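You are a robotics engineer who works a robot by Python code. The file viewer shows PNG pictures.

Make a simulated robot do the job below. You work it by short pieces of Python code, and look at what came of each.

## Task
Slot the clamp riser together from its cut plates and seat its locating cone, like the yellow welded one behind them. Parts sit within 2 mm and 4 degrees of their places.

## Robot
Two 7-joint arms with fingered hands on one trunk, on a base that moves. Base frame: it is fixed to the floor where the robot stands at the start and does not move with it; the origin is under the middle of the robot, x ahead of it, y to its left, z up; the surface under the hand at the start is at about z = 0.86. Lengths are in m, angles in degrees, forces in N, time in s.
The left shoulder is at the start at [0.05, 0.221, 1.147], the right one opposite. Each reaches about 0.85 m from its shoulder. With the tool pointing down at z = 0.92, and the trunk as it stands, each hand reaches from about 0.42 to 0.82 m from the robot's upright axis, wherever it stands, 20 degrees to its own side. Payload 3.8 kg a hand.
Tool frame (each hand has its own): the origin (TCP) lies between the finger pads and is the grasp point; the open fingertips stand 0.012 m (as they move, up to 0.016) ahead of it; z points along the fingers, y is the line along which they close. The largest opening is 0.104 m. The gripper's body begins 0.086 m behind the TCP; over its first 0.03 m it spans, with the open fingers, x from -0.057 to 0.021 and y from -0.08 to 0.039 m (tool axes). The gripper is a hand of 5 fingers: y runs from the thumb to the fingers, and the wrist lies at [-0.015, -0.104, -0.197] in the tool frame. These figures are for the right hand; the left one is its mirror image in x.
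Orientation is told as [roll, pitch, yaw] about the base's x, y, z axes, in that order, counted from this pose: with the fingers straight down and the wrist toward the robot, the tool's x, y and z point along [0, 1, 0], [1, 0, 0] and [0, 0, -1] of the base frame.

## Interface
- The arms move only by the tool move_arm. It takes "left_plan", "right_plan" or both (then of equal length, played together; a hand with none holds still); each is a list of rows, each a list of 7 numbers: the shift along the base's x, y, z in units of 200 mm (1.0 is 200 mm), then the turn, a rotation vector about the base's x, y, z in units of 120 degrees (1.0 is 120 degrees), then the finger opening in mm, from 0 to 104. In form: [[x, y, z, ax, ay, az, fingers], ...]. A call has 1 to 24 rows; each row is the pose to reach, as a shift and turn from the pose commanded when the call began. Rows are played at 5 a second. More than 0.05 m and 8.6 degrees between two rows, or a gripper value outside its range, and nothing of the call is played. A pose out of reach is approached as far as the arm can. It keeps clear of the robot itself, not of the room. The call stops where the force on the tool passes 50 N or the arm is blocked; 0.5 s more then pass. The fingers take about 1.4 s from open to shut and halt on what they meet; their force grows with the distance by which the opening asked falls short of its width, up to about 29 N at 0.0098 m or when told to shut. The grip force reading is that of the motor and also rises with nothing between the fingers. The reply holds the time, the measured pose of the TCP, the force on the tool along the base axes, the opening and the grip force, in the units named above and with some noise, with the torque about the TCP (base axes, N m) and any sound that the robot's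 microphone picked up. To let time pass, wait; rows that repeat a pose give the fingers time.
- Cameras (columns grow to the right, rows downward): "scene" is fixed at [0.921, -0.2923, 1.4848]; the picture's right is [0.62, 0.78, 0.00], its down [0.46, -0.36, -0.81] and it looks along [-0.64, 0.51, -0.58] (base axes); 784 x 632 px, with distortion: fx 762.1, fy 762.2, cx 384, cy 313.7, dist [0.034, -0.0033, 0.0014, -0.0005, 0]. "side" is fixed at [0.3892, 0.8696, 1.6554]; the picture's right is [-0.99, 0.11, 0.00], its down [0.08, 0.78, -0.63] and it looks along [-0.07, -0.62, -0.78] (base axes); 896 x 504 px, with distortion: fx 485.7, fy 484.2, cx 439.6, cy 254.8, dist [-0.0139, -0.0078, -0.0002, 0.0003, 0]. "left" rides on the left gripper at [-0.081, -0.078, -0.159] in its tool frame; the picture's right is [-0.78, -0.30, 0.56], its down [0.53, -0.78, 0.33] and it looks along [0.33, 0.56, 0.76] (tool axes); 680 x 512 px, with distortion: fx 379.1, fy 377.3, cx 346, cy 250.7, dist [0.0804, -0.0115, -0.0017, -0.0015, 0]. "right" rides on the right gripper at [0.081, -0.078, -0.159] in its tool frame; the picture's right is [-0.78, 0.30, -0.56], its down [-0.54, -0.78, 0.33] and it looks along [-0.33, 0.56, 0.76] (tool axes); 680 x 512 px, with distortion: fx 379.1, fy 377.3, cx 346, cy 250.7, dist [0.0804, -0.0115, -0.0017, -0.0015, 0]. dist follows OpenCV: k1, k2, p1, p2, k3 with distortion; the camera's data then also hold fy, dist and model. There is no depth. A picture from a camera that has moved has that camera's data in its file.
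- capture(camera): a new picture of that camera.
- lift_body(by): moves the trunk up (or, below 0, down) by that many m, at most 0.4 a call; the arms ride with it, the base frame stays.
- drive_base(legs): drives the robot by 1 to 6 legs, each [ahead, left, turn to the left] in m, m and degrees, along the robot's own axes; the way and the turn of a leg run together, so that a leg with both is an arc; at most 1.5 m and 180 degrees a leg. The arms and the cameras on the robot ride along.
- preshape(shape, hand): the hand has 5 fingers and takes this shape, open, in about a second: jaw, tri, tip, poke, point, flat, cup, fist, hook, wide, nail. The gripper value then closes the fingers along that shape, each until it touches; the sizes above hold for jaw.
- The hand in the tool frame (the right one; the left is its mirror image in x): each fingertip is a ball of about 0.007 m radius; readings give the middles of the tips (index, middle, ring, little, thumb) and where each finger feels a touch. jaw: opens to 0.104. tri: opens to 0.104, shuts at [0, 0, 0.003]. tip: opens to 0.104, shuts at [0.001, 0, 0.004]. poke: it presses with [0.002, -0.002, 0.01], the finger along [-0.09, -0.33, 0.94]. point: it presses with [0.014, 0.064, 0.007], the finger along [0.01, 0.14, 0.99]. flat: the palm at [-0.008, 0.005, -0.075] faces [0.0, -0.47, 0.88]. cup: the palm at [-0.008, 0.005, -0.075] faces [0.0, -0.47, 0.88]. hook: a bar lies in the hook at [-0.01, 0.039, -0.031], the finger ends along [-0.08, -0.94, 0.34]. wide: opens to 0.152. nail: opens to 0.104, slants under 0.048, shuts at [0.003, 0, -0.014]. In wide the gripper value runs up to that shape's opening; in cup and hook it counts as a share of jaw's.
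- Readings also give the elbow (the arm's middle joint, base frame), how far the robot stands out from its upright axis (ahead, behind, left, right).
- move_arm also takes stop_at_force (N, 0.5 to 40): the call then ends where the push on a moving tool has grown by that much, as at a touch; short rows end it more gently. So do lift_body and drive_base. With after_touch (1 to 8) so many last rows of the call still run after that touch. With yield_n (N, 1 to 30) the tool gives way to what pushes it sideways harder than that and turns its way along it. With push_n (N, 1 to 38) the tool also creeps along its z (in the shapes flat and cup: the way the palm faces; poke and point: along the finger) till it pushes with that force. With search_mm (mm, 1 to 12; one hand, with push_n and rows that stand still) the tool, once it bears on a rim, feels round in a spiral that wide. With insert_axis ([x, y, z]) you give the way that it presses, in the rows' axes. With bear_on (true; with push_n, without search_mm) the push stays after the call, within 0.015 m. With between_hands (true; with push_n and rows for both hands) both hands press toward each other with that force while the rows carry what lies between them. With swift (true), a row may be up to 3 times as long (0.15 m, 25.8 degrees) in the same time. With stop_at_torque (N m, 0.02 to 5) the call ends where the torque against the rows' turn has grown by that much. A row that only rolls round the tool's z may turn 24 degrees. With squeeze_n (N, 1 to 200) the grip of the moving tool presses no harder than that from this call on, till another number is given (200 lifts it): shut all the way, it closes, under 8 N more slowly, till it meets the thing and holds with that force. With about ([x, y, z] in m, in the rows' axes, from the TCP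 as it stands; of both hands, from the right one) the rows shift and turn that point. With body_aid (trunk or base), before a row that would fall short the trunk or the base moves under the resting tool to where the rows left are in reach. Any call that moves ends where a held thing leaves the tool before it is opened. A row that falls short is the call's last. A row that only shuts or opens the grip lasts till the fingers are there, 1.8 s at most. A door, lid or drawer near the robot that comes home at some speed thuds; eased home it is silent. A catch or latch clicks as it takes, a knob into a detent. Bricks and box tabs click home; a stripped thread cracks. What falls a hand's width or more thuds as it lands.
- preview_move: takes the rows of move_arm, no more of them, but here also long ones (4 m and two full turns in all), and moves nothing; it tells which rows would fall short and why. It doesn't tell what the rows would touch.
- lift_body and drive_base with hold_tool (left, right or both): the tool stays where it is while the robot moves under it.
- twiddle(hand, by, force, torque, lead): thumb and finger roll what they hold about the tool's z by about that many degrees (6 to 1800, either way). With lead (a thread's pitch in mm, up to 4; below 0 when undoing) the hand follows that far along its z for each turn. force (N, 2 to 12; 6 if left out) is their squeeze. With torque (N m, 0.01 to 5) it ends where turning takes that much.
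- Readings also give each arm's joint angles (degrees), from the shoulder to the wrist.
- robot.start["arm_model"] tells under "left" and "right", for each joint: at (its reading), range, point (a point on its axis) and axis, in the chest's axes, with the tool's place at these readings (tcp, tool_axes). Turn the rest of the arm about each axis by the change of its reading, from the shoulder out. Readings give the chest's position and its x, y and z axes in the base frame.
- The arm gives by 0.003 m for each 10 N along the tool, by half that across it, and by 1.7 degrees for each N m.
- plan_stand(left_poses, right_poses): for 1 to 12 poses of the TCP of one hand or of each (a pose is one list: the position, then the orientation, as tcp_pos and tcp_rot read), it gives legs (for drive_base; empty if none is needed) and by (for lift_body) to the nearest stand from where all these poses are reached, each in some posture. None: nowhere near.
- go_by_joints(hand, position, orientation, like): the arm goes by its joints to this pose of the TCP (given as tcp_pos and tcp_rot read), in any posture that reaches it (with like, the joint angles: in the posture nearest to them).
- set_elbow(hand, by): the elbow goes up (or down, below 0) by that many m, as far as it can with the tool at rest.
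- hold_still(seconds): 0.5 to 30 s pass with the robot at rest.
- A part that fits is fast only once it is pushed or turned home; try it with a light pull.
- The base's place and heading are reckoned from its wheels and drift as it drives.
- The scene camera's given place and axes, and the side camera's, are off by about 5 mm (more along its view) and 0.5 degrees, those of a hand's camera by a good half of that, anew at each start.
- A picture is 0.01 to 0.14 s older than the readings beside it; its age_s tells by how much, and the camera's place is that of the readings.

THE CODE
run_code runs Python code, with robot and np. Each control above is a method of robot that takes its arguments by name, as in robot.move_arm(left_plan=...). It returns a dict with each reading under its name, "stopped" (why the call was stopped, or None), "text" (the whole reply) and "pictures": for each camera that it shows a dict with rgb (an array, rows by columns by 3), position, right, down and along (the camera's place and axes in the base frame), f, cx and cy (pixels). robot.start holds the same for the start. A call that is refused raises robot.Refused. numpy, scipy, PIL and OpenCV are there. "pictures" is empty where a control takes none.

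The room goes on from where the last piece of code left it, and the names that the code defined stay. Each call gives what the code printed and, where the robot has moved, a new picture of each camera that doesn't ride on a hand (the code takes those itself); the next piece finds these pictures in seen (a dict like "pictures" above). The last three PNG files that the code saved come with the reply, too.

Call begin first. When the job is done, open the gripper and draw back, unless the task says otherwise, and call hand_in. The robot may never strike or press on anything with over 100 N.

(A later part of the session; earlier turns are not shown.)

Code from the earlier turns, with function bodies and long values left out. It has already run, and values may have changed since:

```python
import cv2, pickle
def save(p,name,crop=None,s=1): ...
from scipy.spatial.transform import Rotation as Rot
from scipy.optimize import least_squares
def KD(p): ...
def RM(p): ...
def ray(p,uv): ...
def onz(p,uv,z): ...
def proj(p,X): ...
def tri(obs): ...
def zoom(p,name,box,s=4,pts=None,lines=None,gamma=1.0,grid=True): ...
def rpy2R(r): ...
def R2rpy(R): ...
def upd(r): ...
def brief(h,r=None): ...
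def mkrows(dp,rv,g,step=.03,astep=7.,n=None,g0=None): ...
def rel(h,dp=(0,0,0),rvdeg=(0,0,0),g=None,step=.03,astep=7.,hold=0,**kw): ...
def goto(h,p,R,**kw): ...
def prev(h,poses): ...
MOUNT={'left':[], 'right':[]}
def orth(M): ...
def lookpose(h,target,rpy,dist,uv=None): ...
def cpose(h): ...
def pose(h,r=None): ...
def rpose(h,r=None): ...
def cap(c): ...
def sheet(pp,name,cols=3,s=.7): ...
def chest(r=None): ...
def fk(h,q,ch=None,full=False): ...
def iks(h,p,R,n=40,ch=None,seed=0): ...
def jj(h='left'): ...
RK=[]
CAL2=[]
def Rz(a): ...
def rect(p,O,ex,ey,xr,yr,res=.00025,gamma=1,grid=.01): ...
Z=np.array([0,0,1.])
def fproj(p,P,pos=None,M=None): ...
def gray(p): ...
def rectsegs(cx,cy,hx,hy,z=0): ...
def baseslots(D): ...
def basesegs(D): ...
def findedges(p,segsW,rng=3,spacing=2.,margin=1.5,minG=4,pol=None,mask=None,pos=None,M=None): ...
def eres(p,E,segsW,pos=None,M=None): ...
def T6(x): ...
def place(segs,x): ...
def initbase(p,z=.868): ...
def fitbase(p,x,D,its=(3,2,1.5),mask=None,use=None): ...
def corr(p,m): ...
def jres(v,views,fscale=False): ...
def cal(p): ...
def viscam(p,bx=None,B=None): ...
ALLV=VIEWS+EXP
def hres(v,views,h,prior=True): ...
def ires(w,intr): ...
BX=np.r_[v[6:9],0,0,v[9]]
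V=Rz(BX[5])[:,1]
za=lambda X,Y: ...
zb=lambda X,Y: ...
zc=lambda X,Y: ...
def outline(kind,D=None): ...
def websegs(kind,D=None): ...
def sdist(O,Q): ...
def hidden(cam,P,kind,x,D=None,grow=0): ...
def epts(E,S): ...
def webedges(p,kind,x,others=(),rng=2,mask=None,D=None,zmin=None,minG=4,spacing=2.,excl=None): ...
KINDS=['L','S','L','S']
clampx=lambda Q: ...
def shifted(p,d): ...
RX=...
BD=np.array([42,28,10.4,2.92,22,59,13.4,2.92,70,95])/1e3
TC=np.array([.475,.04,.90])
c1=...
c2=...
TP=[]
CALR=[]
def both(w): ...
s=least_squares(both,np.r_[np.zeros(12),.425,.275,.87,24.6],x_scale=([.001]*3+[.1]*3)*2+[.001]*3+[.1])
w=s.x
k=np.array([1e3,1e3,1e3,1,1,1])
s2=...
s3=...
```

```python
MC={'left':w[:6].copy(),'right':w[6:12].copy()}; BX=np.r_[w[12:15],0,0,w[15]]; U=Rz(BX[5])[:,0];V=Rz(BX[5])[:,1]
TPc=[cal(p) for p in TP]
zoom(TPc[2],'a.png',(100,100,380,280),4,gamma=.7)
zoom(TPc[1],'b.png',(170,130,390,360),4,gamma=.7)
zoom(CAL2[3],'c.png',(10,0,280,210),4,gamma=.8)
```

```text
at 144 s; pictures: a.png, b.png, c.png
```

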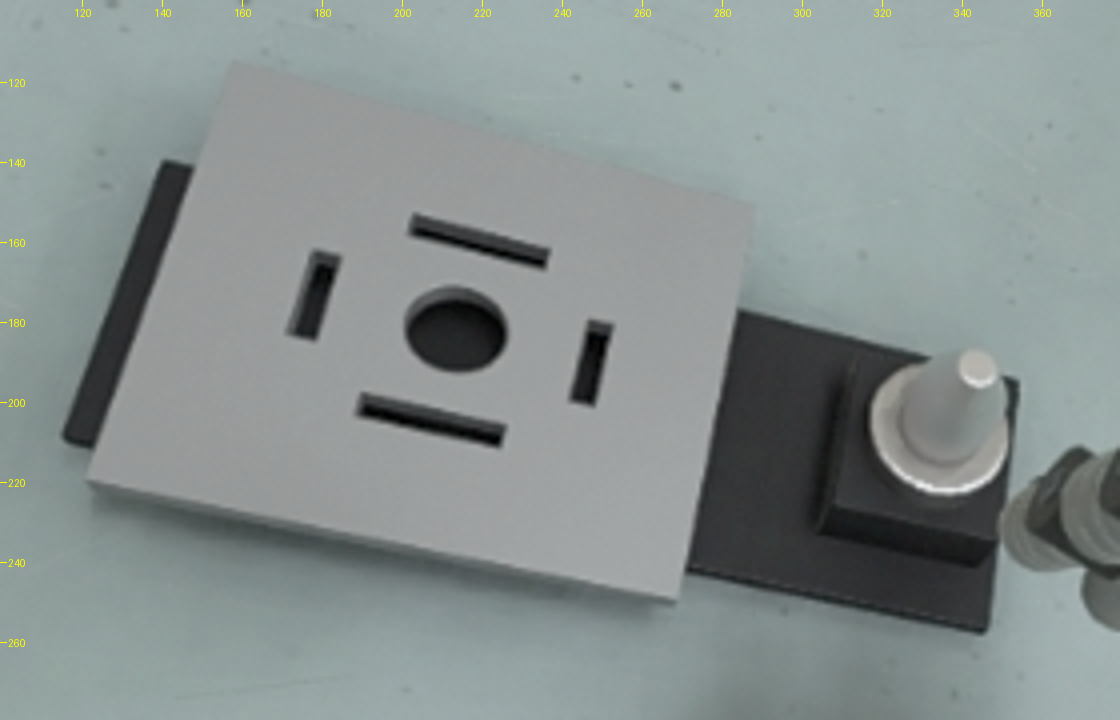

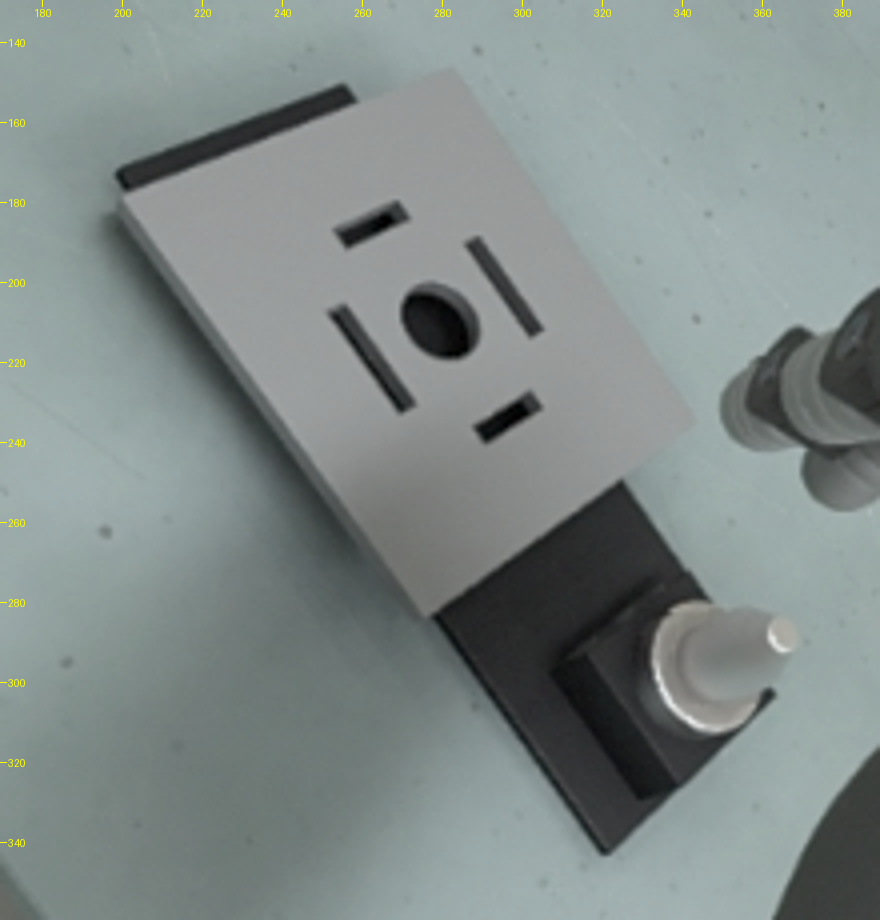

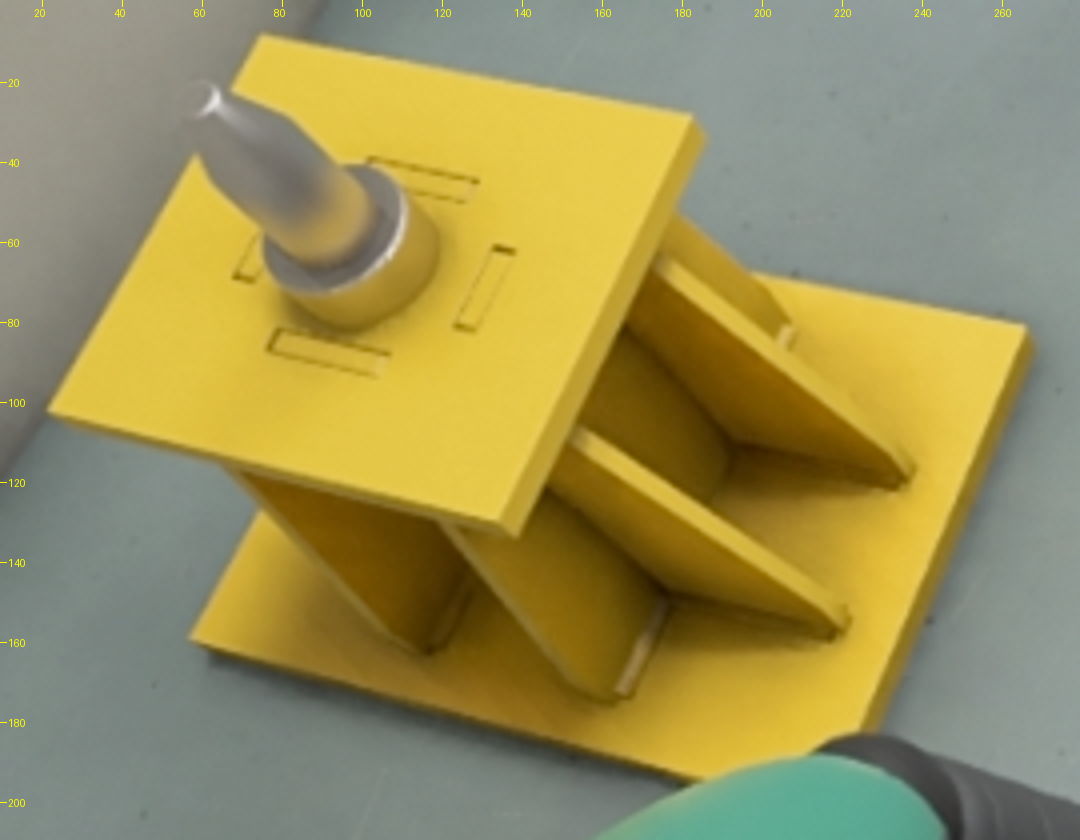

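```python
z1=lambda X,Y:(100+X/4-.5,100+Y/4-.5); z2=lambda X,Y:(170+X/4-.5,130+Y/4-.5)
cs=[tri([(TPc[2],z1(*a)),(TPc[1],z2(*b))]) for a,b in [((234,61),(452,66)),((755,205),(696,419)),((678,601),(432,613)),((88,479),(121,196)),((456,329),(440,320)),((977,369),(781,634))]]
for c in cs: print(c)
CONE0=cs[5][0]
TD=np.array([22,28,2.92,14,10,10.2,50,57,6])/1e3 # long slot u, short slot v, half width, long half len, short half len, hole r, half u, half v, thick
def topsegs(D=None):
    D=TD if D is None else D; s=[]
    for a in(-1,1): s+=rectsegs(a*D[0],0,D[2],D[3]); s+=rectsegs(0,a*D[1],D[4],D[2])
    an=np.linspace(0,2*np.pi,13); r_=D[5]*1.012; c=np.c_[r_*np.cos(an),r_*np.sin(an),0*an]; s+=[(c[i],c[i+1]) for i in range(12)]
    s+=rectsegs(0,0,D[6],D[7]); return np.array(s)
TPOL=[1]*28+[0]*4
x=np.r_[cs[4][0],0,0,24.3]; print(np.linalg.norm(cs[0][0]-cs[1][0]),np.linalg.norm(cs[1][0]-cs[2][0]))
TD[7]=np.linalg.norm(cs[0][0]-cs[1][0])/2; TD[6]=np.linalg.norm(cs[1][0]-cs[2][0])/2
dv=np.zeros((3,3))
for rng in(3,2,1.5):
    EE=[findedges(shifted(p,dv[j]),place(topsegs(),x),rng=rng,pol=TPOL,margin=1.2) for j,p in enumerate(TPc)]
    f=lambda w:np.concatenate([eres(shifted(p,w[6+3*j:9+3*j]),EE[j],place(topsegs(np.r_[TD[:2],w[15:21],TD[8]]),w[:6])) for j,p in enumerate(TPc)]+[w[6:15]/.001*.3])
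    s=least_squares(f,np.r_[x,dv.ravel(),TD[2:8]],loss='soft_l1',f_scale=.3,x_scale=[.001]*3+[.5]*3+[.001]*15); x=s.x[:6];dv=s.x[6:15].reshape(3,3);TD[2:8]=s.x[15:21]
TX=x; print(TX,dv*1e3,TD*1e3,np.median(np.abs(s.fun)))
# refit rack with the new calibration
RKc=[cal(p) for p in RK]; dv=np.zeros((3,3))
for it,rng in enumerate((3,2,1.5)):
    EE=[[webedges(shifted(p,dv[j]),KINDS[k],RX[k],[(KINDS[o],RX[o]) for o in range(4) if o!=k],rng=rng,excl=clampx) for k in range(4)] for j,p in enumerate(RKc)]
    def f(w):
        X=w[:24].reshape(4,6); d=w[24:33].reshape(3,3); SS=[place(websegs(KINDS[k]),X[k]) for k in range(4)]
        return np.concatenate([eres(shifted(p,d[j]),EE[j][k],SS[k]) for j,p in enumerate(RKc) for k in range(4)]+[d.ravel()/.001*.3])
    s=least_squares(f,np.r_[RX.ravel(),dv.ravel()],loss='soft_l1',f_scale=.3,x_scale=([.001]*3+[.5]*3)*4+[.001]*9,max_nfev=20)
    RX=s.x[:24].reshape(4,6); dv=s.x[24:33].reshape(3,3)
print(RX,dv*1e3,np.median(np.abs(s.fun)))
r=goto('right',[.44,.06,1.08],[0,0,30]); jj('right')
```

```text
(array([0.5784, 0.155 , 0.8785]), [array([1.2, 0.5]), array([-0.4, -0.9])])
(array([0.6272, 0.0515, 0.8756]), [array([0.5, 0.1]), array([-0.3, -0.4])])
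(array([0.5274, 0.0065, 0.8911]), [array([0.9, 0.2]), array([-0.5, -0.7])])
(array([0.4847, 0.1124, 0.8801]), [array([1.2, 0.3]), array([-0.5, -0.9])])
(array([0.5552, 0.082 , 0.8784]), [array([1. , 0.3]), array([-0.4, -0.7])])
(array([ 0.5999, -0.0169,  0.9173]), [array([0.6, 0.1]), array([-0.3, -0.4])])
0.11447950172814803 0.11056792885914818
[ 0.5515  0.0782  0.8877  0.1123 -0.003  24.1101] [[-1.1118  0.0795 -0.3072]
 [ 0.4305  0.8752  1.2015]
 [ 0.3713 -1.0932 -0.5397]] [22.     28.      2.7744 14.3421 10.3324 10.3469 50.1084 56.1077  6.    ] 0.056838139504228204
[[  0.3011   0.5472   0.8749  -0.1042  -0.1339 114.1227]
 [  0.3468   0.5676   0.875   -0.2289  -0.0654 114.1509]
 [  0.3922   0.5878   0.8754  -0.3403   0.0447 114.0465]
 [  0.4377   0.6081   0.8749  -0.1237   0.0552 114.101 ]] [[-1.0541  0.3641 -0.0552]
 [ 0.7117  0.1656  0.4336]
 [ 0.1472 -0.5859 -0.3648]] 0.10966943391415993
[114.4, 56.3, -96.6, 120.3, -108.3, 73.8, -117.4] [0.3197, -0.3316, 1.2517] [-0.064, -0.0146, 1.2] None
at 145 s; pictures: scene, side
```

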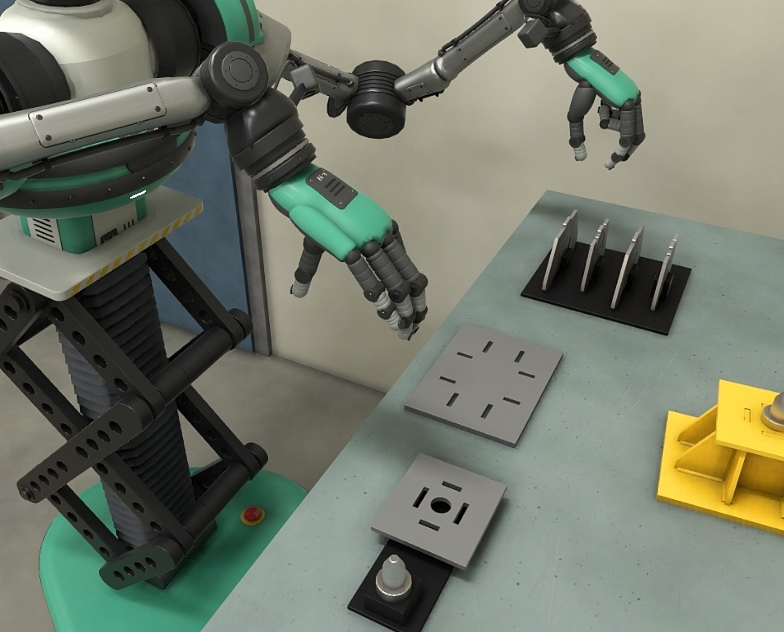

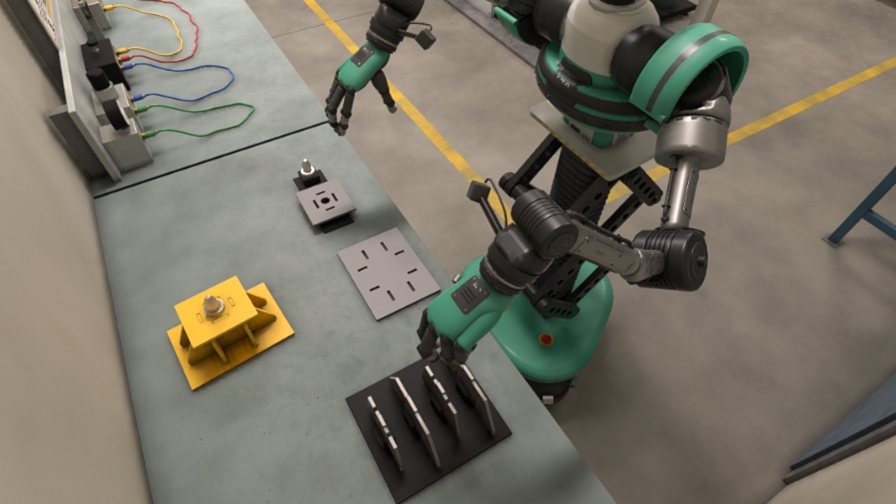

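```python
def handmask(p,poly):
    m=np.zeros(p['rgb'].shape[:2],np.uint8); cv2.fillPoly(m,[np.array(poly,np.int32)],1); return m>0
def fitweb(obs,kind,x,others=(),its=(3,2,1.5),excl=None,prior=None,zmin=None,**kw):
    "obs: list of (picture, mask)"
    S=websegs(kind); x0=np.array(x)
    for rng in its:
        EE=[webedges(p,kind,x,others,rng=rng,mask=m,excl=excl,zmin=zmin,**kw) for p,m in obs]
        def f(x):
            o=[eres(p,E,place(S,x)) for (p,m),E in zip(obs,EE) if len(E)]
            if prior is not None: o.append((x-x0)/np.array(prior)*.3)
            return np.concatenate(o)
        s=least_squares(f,x,loss='soft_l1',f_scale=.25,x_scale=[.001]*3+[.5]*3); x=s.x
    return x,EE,np.median(np.abs(s.fun))
def overlay(p,items,name,box,s=4,gamma=.7,pts=None):
    L=[]
    for kind,x in items:
        if kind in'LS':
            S=place(websegs(kind),x)
            for A,B in S:
                P=A+np.linspace(0,1,12)[:,None]*(B-A); ok=~hidden(p['position'],P,kind,x); q=fproj(p,P)
                L+=[q[i:i+2] for i in range(11) if ok[i] and ok[i+1]]
        else:
            for A,B in place(basesegs(BD) if kind=='B' else topsegs(),x): L.append(fproj(p,A+np.linspace(0,1,6)[:,None]*(B-A)))
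    return zoom(p,name,box,s,lines=L,gamma=gamma,pts=pts)
k=1; G=RX[k][:3]+Z*.054
r=goto('left',G+Z*.05,[0,0,RX[k][5]-90],g=26); brief('left'); jj()
p=cap('left'); pc=cal(p); print(p['tcp'][0]-G,p['tips'])
t,R=p['tcp']
overlay(pc,[(KINDS[i],RX[i]) for i in range(4)],'a.png',(220,180,600,500),3,pts=fproj(pc,t+p['tips']@R.T))
```

```text
left t 146.3 pos [0.349, 0.5666, 0.9773] rot [0.0, 0.0, 23.7] F [0.1, -0.1, -0.5] T [0.0, 0.02, 0.0] gap 0.0268 gf 0.0 stop None
[46.1, 37.1, -12.2, 84.5, 38.0, -82.1, 5.5] [-0.0299, 0.4325, 1.0356] [-0.0639, -0.0143, 1.2] None
[0.0009 0.0007 0.0503] [[-0.0092  0.0198  0.0044]
 [ 0.0089  0.0201  0.0046]
 [ 0.0248 -0.0066 -0.0549]
 [ 0.0363 -0.0082 -0.0622]
 [-0.0004 -0.0211  0.0019]]
at 147 s; pictures: scene, side, a.png
```

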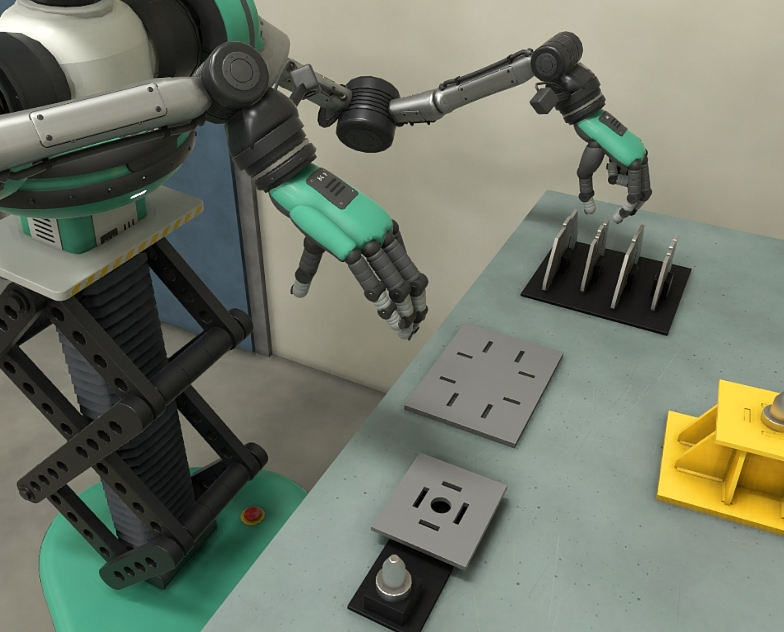

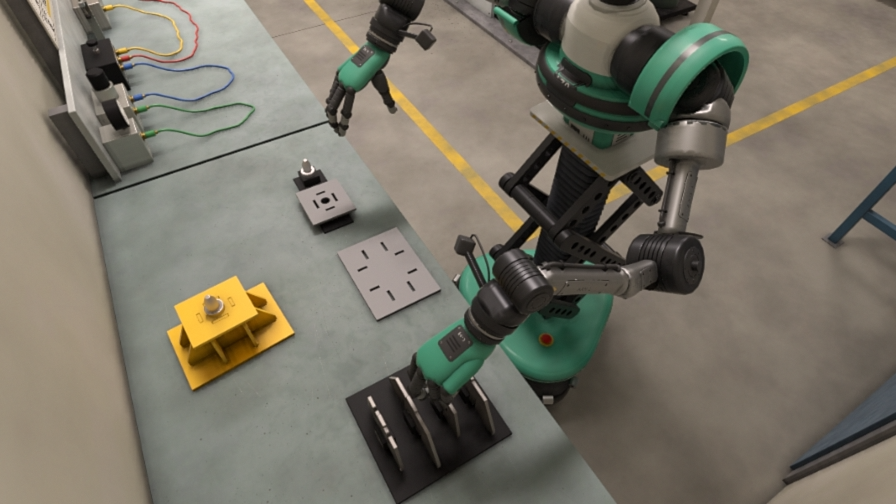

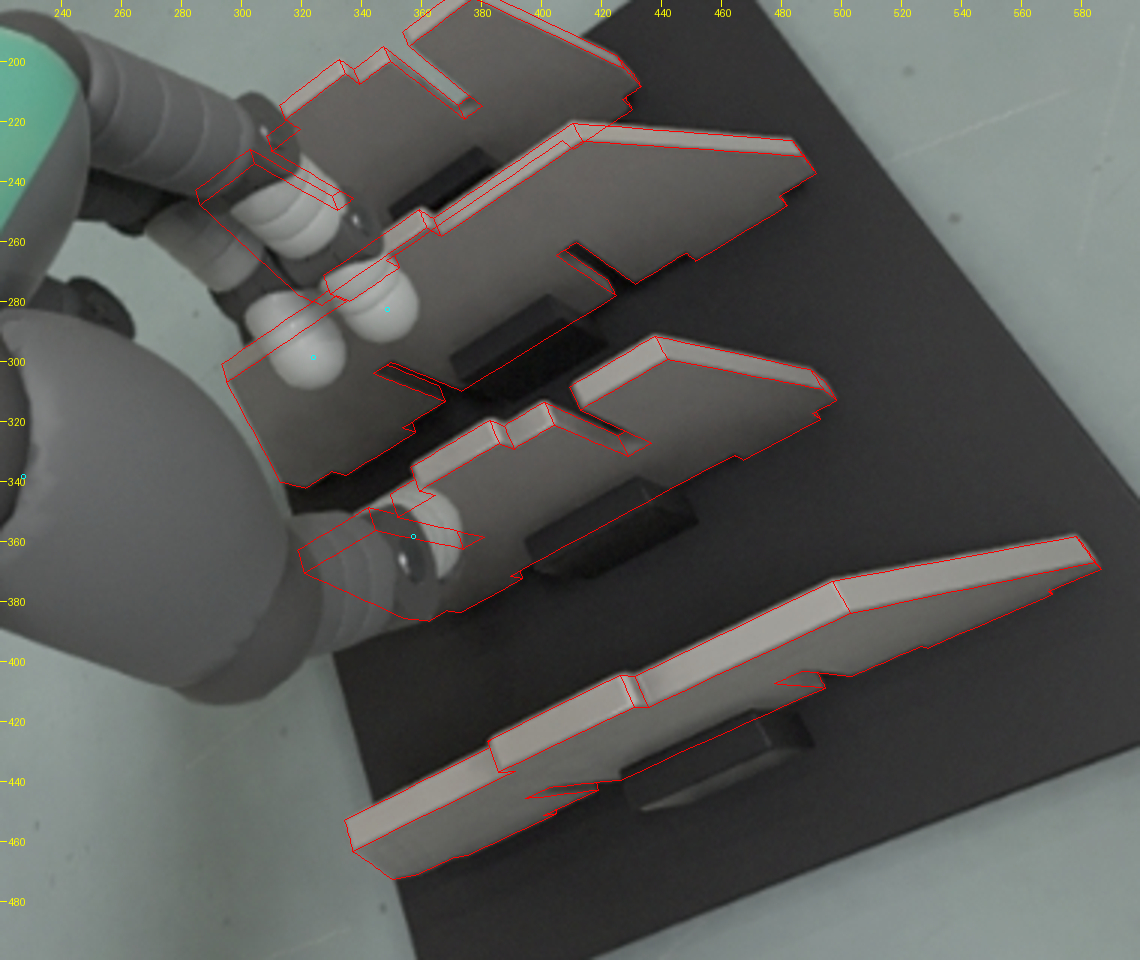

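```python
r=goto('left',G+U*.0004,[0,0,RX[k][5]-90],step=.01,stop_at_force=6); brief('left')
p=cap('left'); print((p['tcp'][0]-G)@np.c_[U,V,Z]*1e3)
r=rel('left',g=12,hold=1); brief('left')
r=rel('left',g=0,hold=3); print(r['text'])
p=cap('left'); pc=cal(p)
overlay(pc,[(KINDS[k],RX[k])],'a.png',(220,180,520,420),4)
```

```text
left t 149.2 pos [0.3468, 0.5683, 0.9268] rot [0.1, 0.0, 24.1] F [-1.3, 0.1, 0.3] T [0.0, -0.01, -0.01] gap 0.0265 gf 0.1 stop None
[-0.5089  0.2485 -0.6887]
STOPPED stopped in row 2 (left hand): the held thing left the tool; the commanded pose is now the measured one
left t 151.7 pos [0.3473, 0.5683, 0.9267] rot [0.1, 0.0, 24.1] F [0.5, 1.3, -1.0] T [-0.01, -0.03, 0.0] gap 0.0105 gf 0.0 stop stopped in row 2 (left hand): the held thing left the tool; the commanded pose is now the measured one
t: 154.0
left_tcp_pos: [0.3476, 0.5666, 0.9268]
left_tcp_rot: [0.1, 0.0, 24.0]
left_ft_force: [1.8, 0.8, 0.4]
left_mean force: [0.57, 0.35, 0.1]
left_ft_torque: [0.06, -0.03, 0.01]
left_finger_gap: 0.0
left_gripper_force: 28.9
left_shape: tri
left_fingertips: [[-0.0074, 0.0067, 0.0035], [0.0084, 0.0058, 0.0025], [0.0246, -0.0049, -0.0651], [0.0374, -0.0064, -0.0698], [-0.001, -0.0067, 0.002]]
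left_touch: [[-0.0066, 0.0023, 0.0036], [0.0078, 0.0014, 0.0033], -, -, [-0.0005, -0.0036, 0.0012]]
left_joint angles: [40.6, 36.5, -12.1, 83.6, 36.6, -75.9, 5.6]
left_elbow: [-0.0458, 0.425, 1.0176]
right_tcp_pos: [0.44, 0.0591, 1.0794]
right_tcp_rot: [0.2, 0.1, 29.7]
right_ft_force: [0.1, 0.5, -0.2]
right_mean force: [-0.13, 0.04, -0.01]
right_ft_torque: [0.01, 0.0, -0.01]
right_finger_gap: 0.1038
right_gripper_force: 0.0
right_shape: jaw
right_fingertips: [[0.0061, 0.0579, 0.0034], [-0.0116, 0.0592, 0.004], [-0.0279, 0.0595, 0.0001], [-0.0432, 0.0572, -0.0196], [0.0003, -0.0592, 0.0026]]
right_joint angles: [114.3, 56.3, -96.6, 120.4, -108.4, 73.8, -117.3]
right_elbow: [0.3197, -0.3316, 1.2517]
left joints allow a turn about the tool's z of: [70.0, -120.0]
trunk travel left (down, up): [-0.271, 0.185]
robot x, y, heading: [-0.0648, -0.0163, 24.3]
stands out: [0.663, 0.369, 0.459, 0.513]
chest position: [-0.0636, -0.014, 1.2]
chest axes: [[0.9059, 0.4134, -0.092], [-0.4152, 0.9097, -0.0002], [0.0836, 0.0384, 0.9958]]
at 155 s; pictures: scene, side, a.png
```

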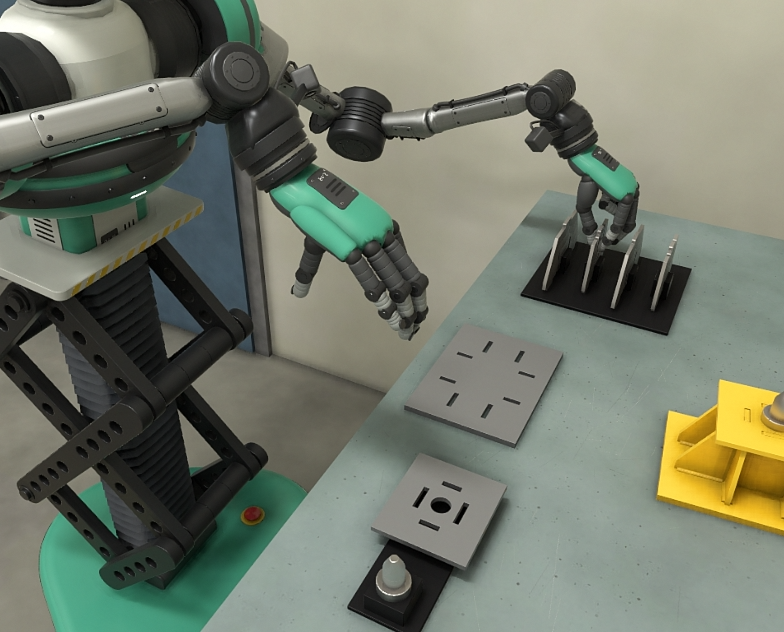

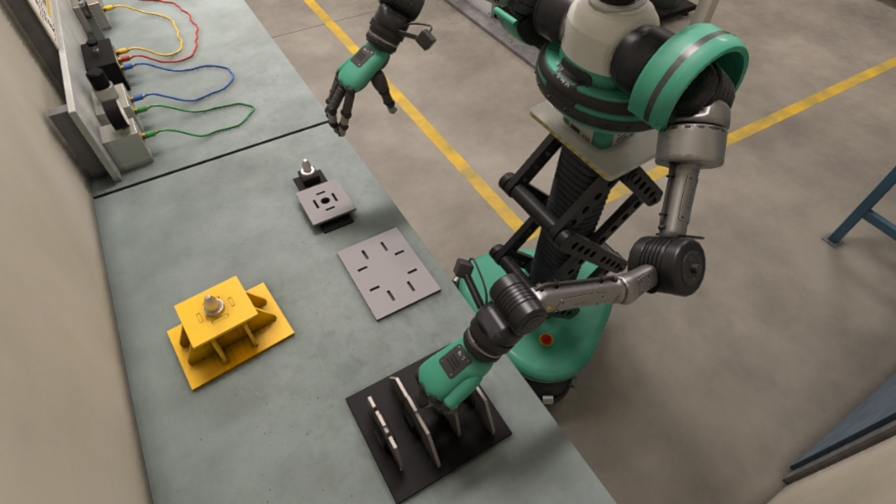

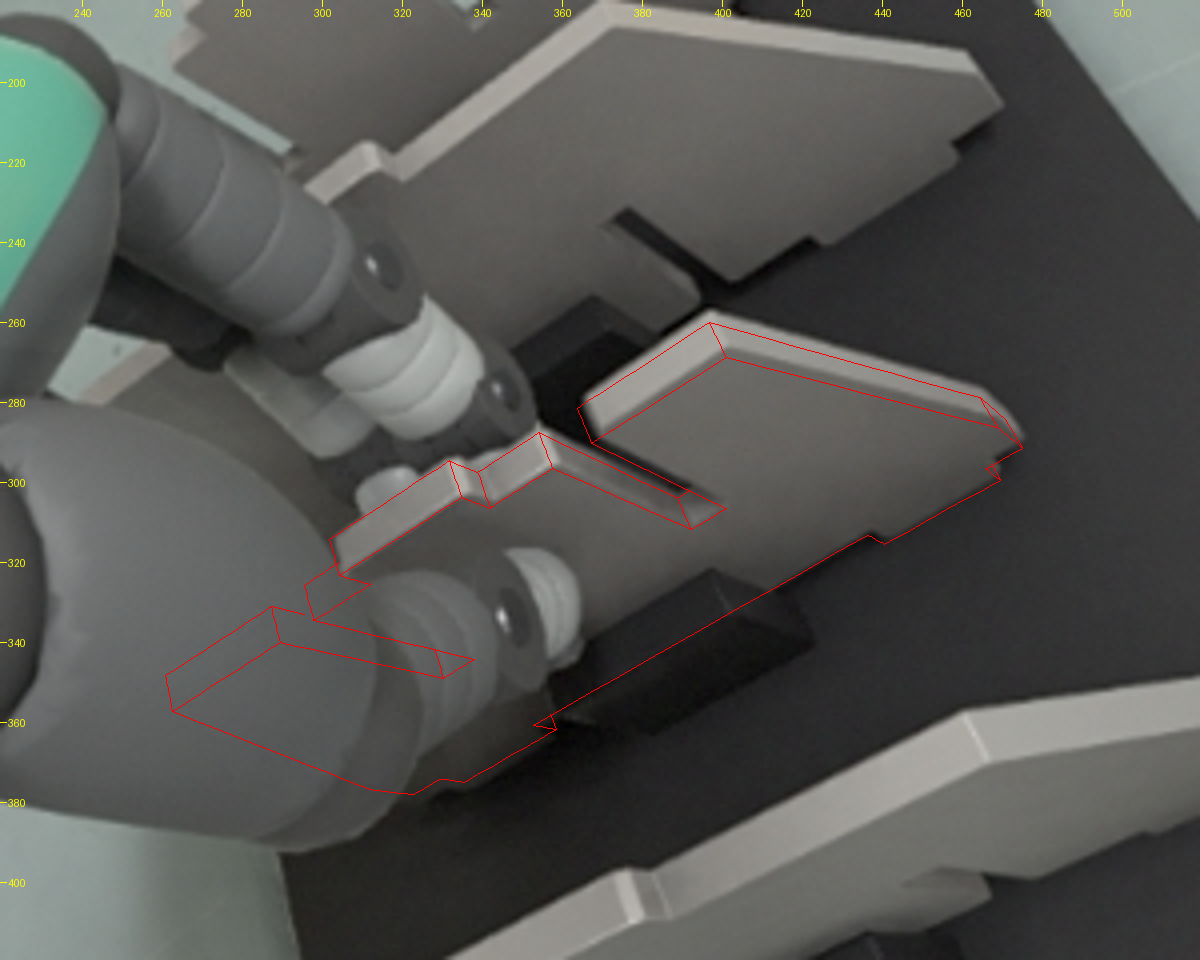

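```python
r=rel('left',[0,0,.012],step=.004,hold=2); brief('left'); print(r.get('left_mean force'),r.get('left_touch'))
r=rel('left',[0,0,.02],step=.005,hold=2); brief('left'); print(r.get('left_mean force'),r.get('left_touch'))
if not r['stopped']:
    r=rel('left',[0,0,.065],step=.012,hold=2); brief('left'); print(r.get('left_mean force'),r.get('left_touch'),r['left_fingertips'])
p=cap('left'); pc=cal(p)
x=RX[k].copy(); x[:3]=p['tcp'][0]-Z*.054
overlay(pc,[(KINDS[k],x)],'a.png',(220,180,520,420),4)
```

```text
left t 155.6 pos [0.3479, 0.5676, 0.9397] rot [0.1, 0.0, 24.1] F [0.4, -0.5, -2.4] T [0.04, -0.04, 0.03] gap 0.0 gf 29.1 stop None
[0.33, 0.31, -2.66] [[-0.0071, 0.0021, 0.0041], [0.0078, 0.0017, 0.0028], None, None, [0.0011, -0.0029, 0.0019]]
left t 157.1 pos [0.3473, 0.5662, 0.9593] rot [0.1, 0.0, 24.1] F [1.0, 0.1, -3.2] T [-0.01, -0.02, -0.02] gap 0.0 gf 28.8 stop None
[0.18, -0.03, -3.01] [[-0.0071, 0.0018, 0.0042], [0.0072, 0.0021, 0.0019], None, None, [0.0012, -0.0029, 0.0016]]
left t 158.7 pos [0.3466, 0.5678, 1.0256] rot [0.1, 0.0, 24.1] F [0.1, 1.0, -2.7] T [-0.04, -0.04, 0.0] gap 0.0 gf 29.0 stop None
[-0.28, 0.23, -2.71] [[-0.0064, 0.0012, 0.004], [0.0083, 0.0019, 0.0031], None, None, [0.0015, -0.0036, 0.0011]] [[-0.0071, 0.006, 0.0044], [0.0084, 0.0058, 0.0025], [0.0247, -0.0047, -0.0658], [0.0374, -0.0064, -0.0698], [0.0001, -0.0066, 0.0018]]
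at 159 s; pictures: scene, side, a.png
```

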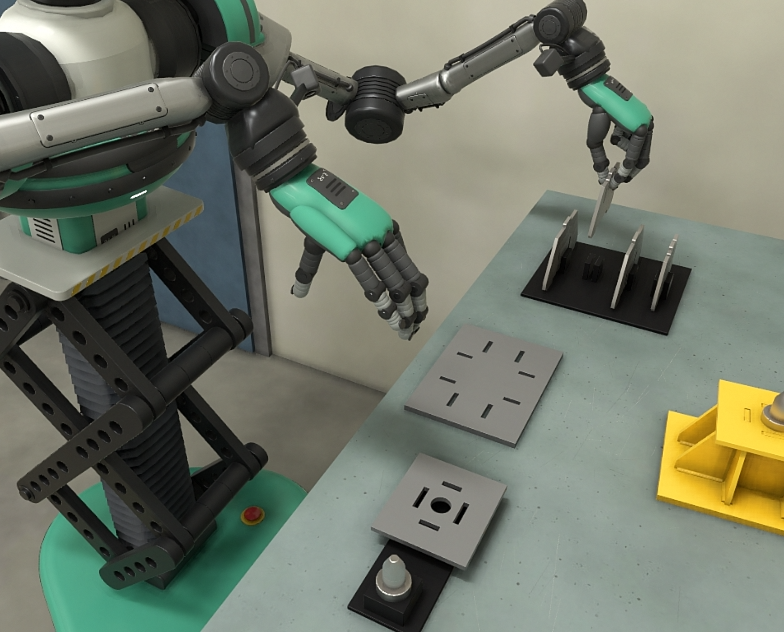

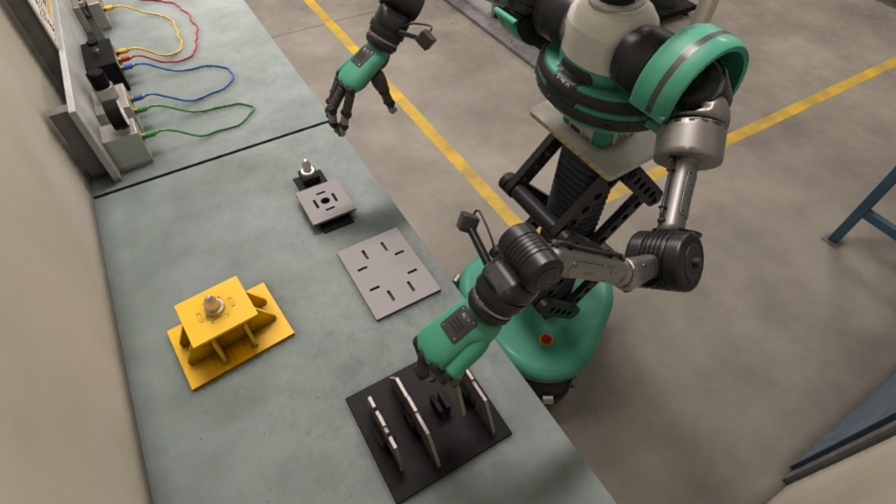

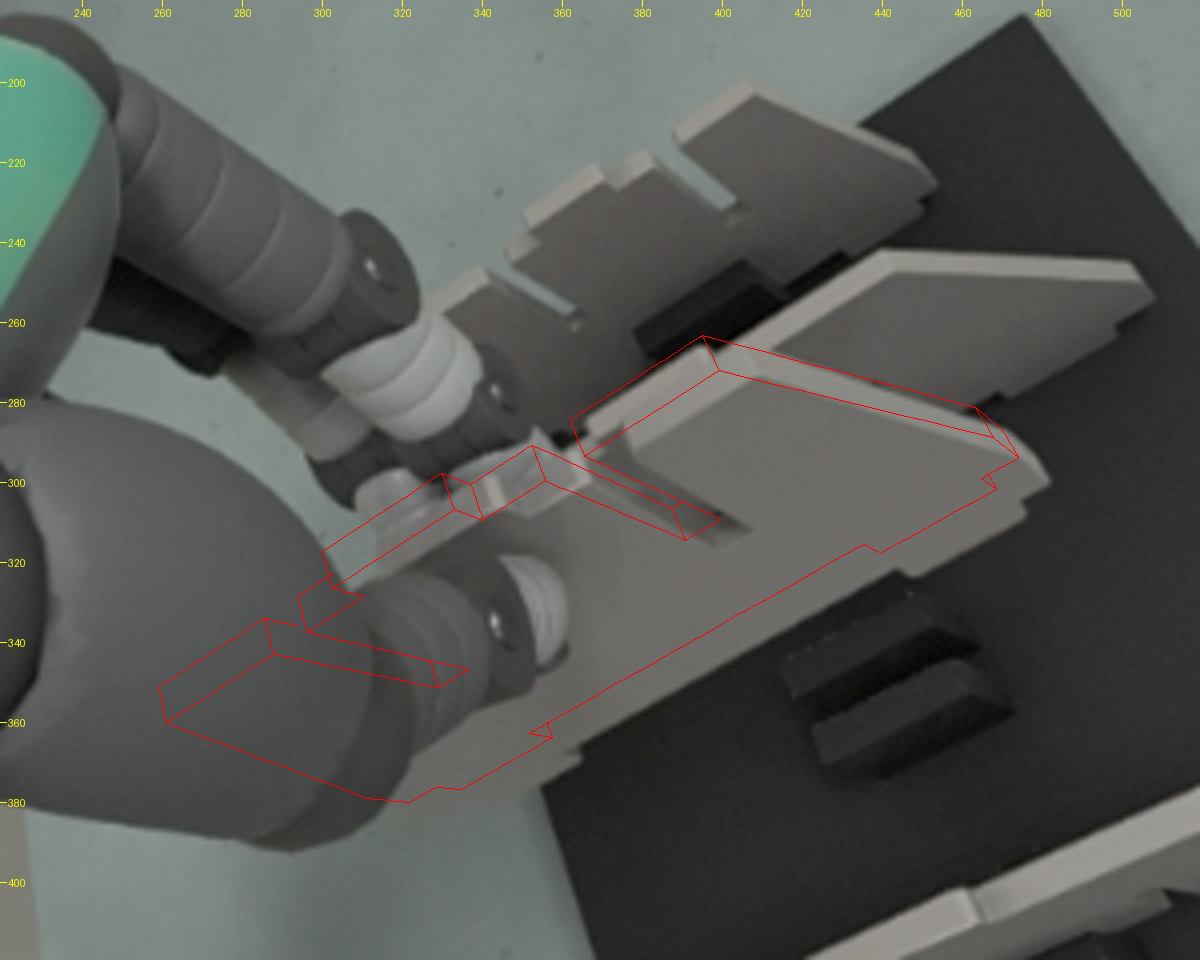

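```python
LMASK=[(0,170),(240,175),(330,225),(345,265),(358,285),(340,297),(310,312),(304,322),(340,312),(358,312),(368,330),(366,350),(345,362),(325,372),(315,395),(290,402),(200,420),(200,511),(0,511)]
def x2T(x): t,R=T6(x); T=np.eye(4); T[:3,:3]=R; T[:3,3]=t; return T
def T2x(T): return np.r_[T[:3,3],Rot.from_matrix(T[:3,:3]).as_euler('xyz',degrees=True)]
def tcpT(p): T=np.eye(4); T[:3,3],T[:3,:3]=p['tcp']; return T
FL=np.diag([1,-1,-1,1.])  # tool frame flipped so that z is up
def inhand(p,x): return T2x(np.linalg.inv(tcpT(p)@FL)@x2T(x))
def fromhand(p,h): return T2x(tcpT(p)@FL@x2T(h))
def pnp(p,X,uv,x0):
    return least_squares(lambda x:(fproj(p,place(X,x))-uv).ravel(),x0,x_scale=[.001]*3+[.5]*3).x
zz=lambda X,Y:(220+X/4-.5,180+Y/4-.5)
# near face is y=+T/2 in the web frame (x along +V)
X=np.array([[-.058,.0025,0],[-.052,.0025,-.007],[-.032,.0025,-.007],[.032,.0025,-.007],[-.044,.0025,.07],[-.025,.0025,.07]])
uv=np.array([zz(1050,481),zz(1026,516),zz(914,577),zz(583,760),zz(722,381),zz(604,458)])
x1=pnp(pc,X,uv,x); m=handmask(p,LMASK)
x1,EE,e=fitweb([(pc,m)],'S',x1); H=inhand(p,x1); print(H*[1e3,1e3,1e3,1,1,1],e)
robot.hold_still(seconds=2)
p=cap('left'); pc=cal(p); x1,EE,e=fitweb([(pc,m)],'S',fromhand(p,H)); H=inhand(p,x1); print(H*[1e3,1e3,1e3,1,1,1],e)
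overlay(pc,[('S',x1)],'a.png',(220,180,520,420),4,pts=EE[0][:,2:4])
```

```text
[ -1.5247   2.9448 -61.4857   4.9727   1.5254  -0.4494] 0.14893654969403575
[  1.2887   0.3937 -72.6874   6.7623   2.3473   2.1999] 0.7406824119122328
at 162 s; pictures: scene, side, a.png
```

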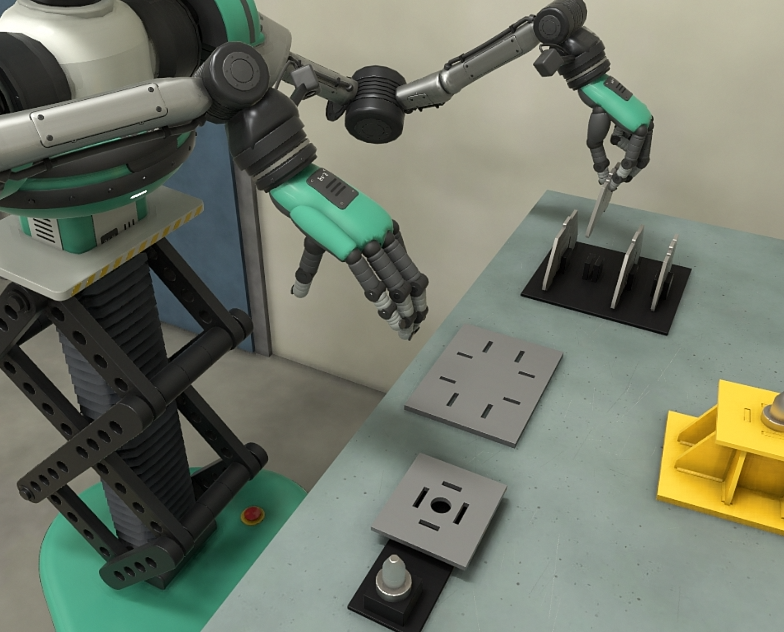

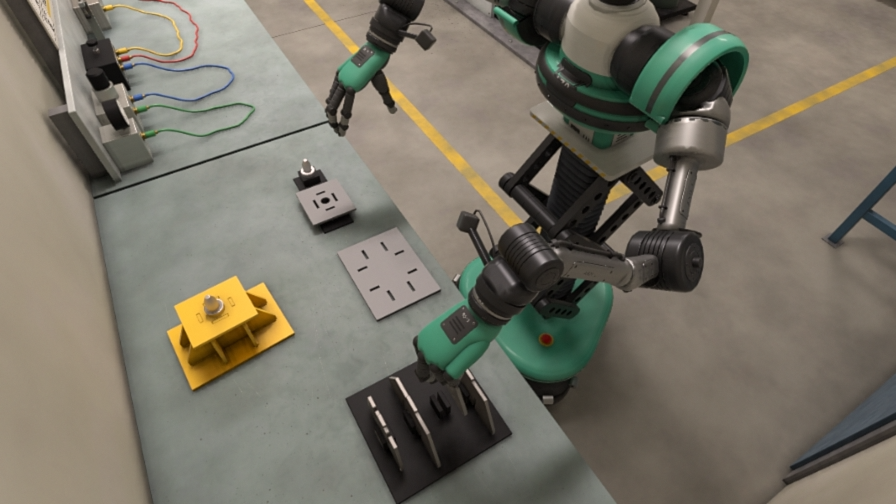

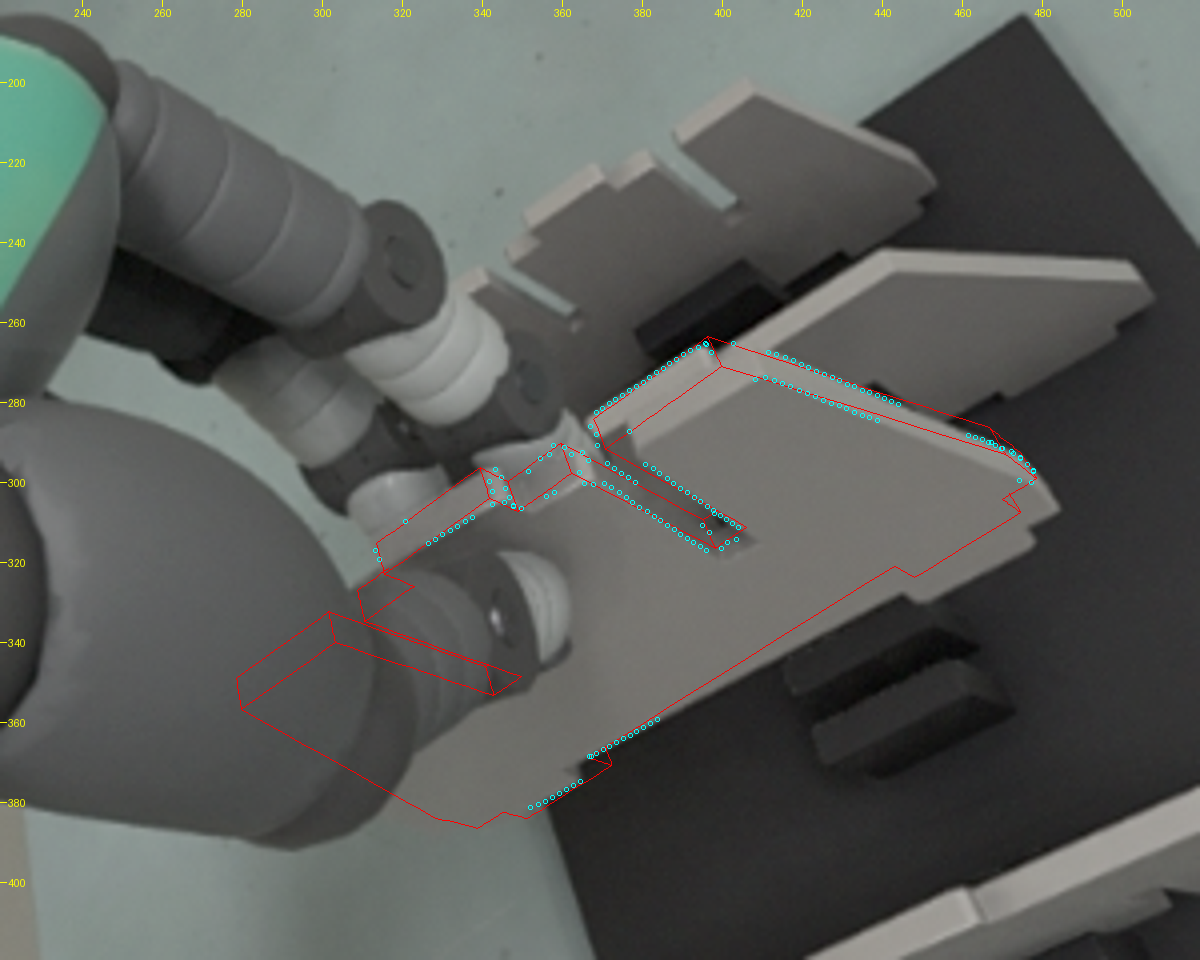

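```python
rr=p['rd']; print(rr['left_fingertips'],rr.get('left_touch'),rr['left_gripper_force'],rr['left_finger_gap'])
uv=np.array([zz(1061,509),zz(1036,545),zz(925,604),zz(586,782),zz(730,388),zz(612,463)])
x1=pnp(pc,X,uv,x); x1,EE,e=fitweb([(pc,m)],'S',x1); H=inhand(p,x1); print(H*[1e3,1e3,1e3,1,1,1],e)
p=cap('left'); pc=cal(p); x1,EE,e=fitweb([(pc,m)],'S',fromhand(p,H)); H=inhand(p,x1); print(H*[1e3,1e3,1e3,1,1,1],e)
rr=p['rd']; print(rr['t'],rr['left_fingertips'],rr.get('left_touch'),rr['left_gripper_force'],rr['left_finger_gap'])
overlay(pc,[('S',x1)],'a.png',(220,180,520,420),4,pts=EE[0][:,2:4])
zoom(cap('scene'),'b.png',(550,100,690,260),6)
```

```text
[[-0.0106, 0.0058, 0.004], [0.0101, 0.0073, 0.0045], [0.0247, -0.0047, -0.0658], [0.0374, -0.0064, -0.0698], [0.0008, -0.0068, 0.0018]] [[-0.0111, 0.0015, 0.0038], [0.0098, 0.002, 0.0034], None, None, [0.0001, -0.0015, 0.0022]] 28.9 0.0
[ -1.9796  11.0781 -46.2774   3.7582  -2.8744  -0.0048] 0.19475373168058185
[ -1.9361  11.2097 -45.906    3.6955  -3.0421   0.0274] 0.21690020004754318
162.2 [[-0.0106, 0.0058, 0.004], [0.0101, 0.0073, 0.0045], [0.0247, -0.0047, -0.0658], [0.0374, -0.0064, -0.0698], [0.0008, -0.0068, 0.0018]] [[-0.011, 0.0011, 0.005], [0.0101, 0.0008, 0.0027], None, None, [0.0004, -0.0022, 0.0029]] 29.5 0.0
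at 162 s; pictures: scene, side, a.png, b.png
```

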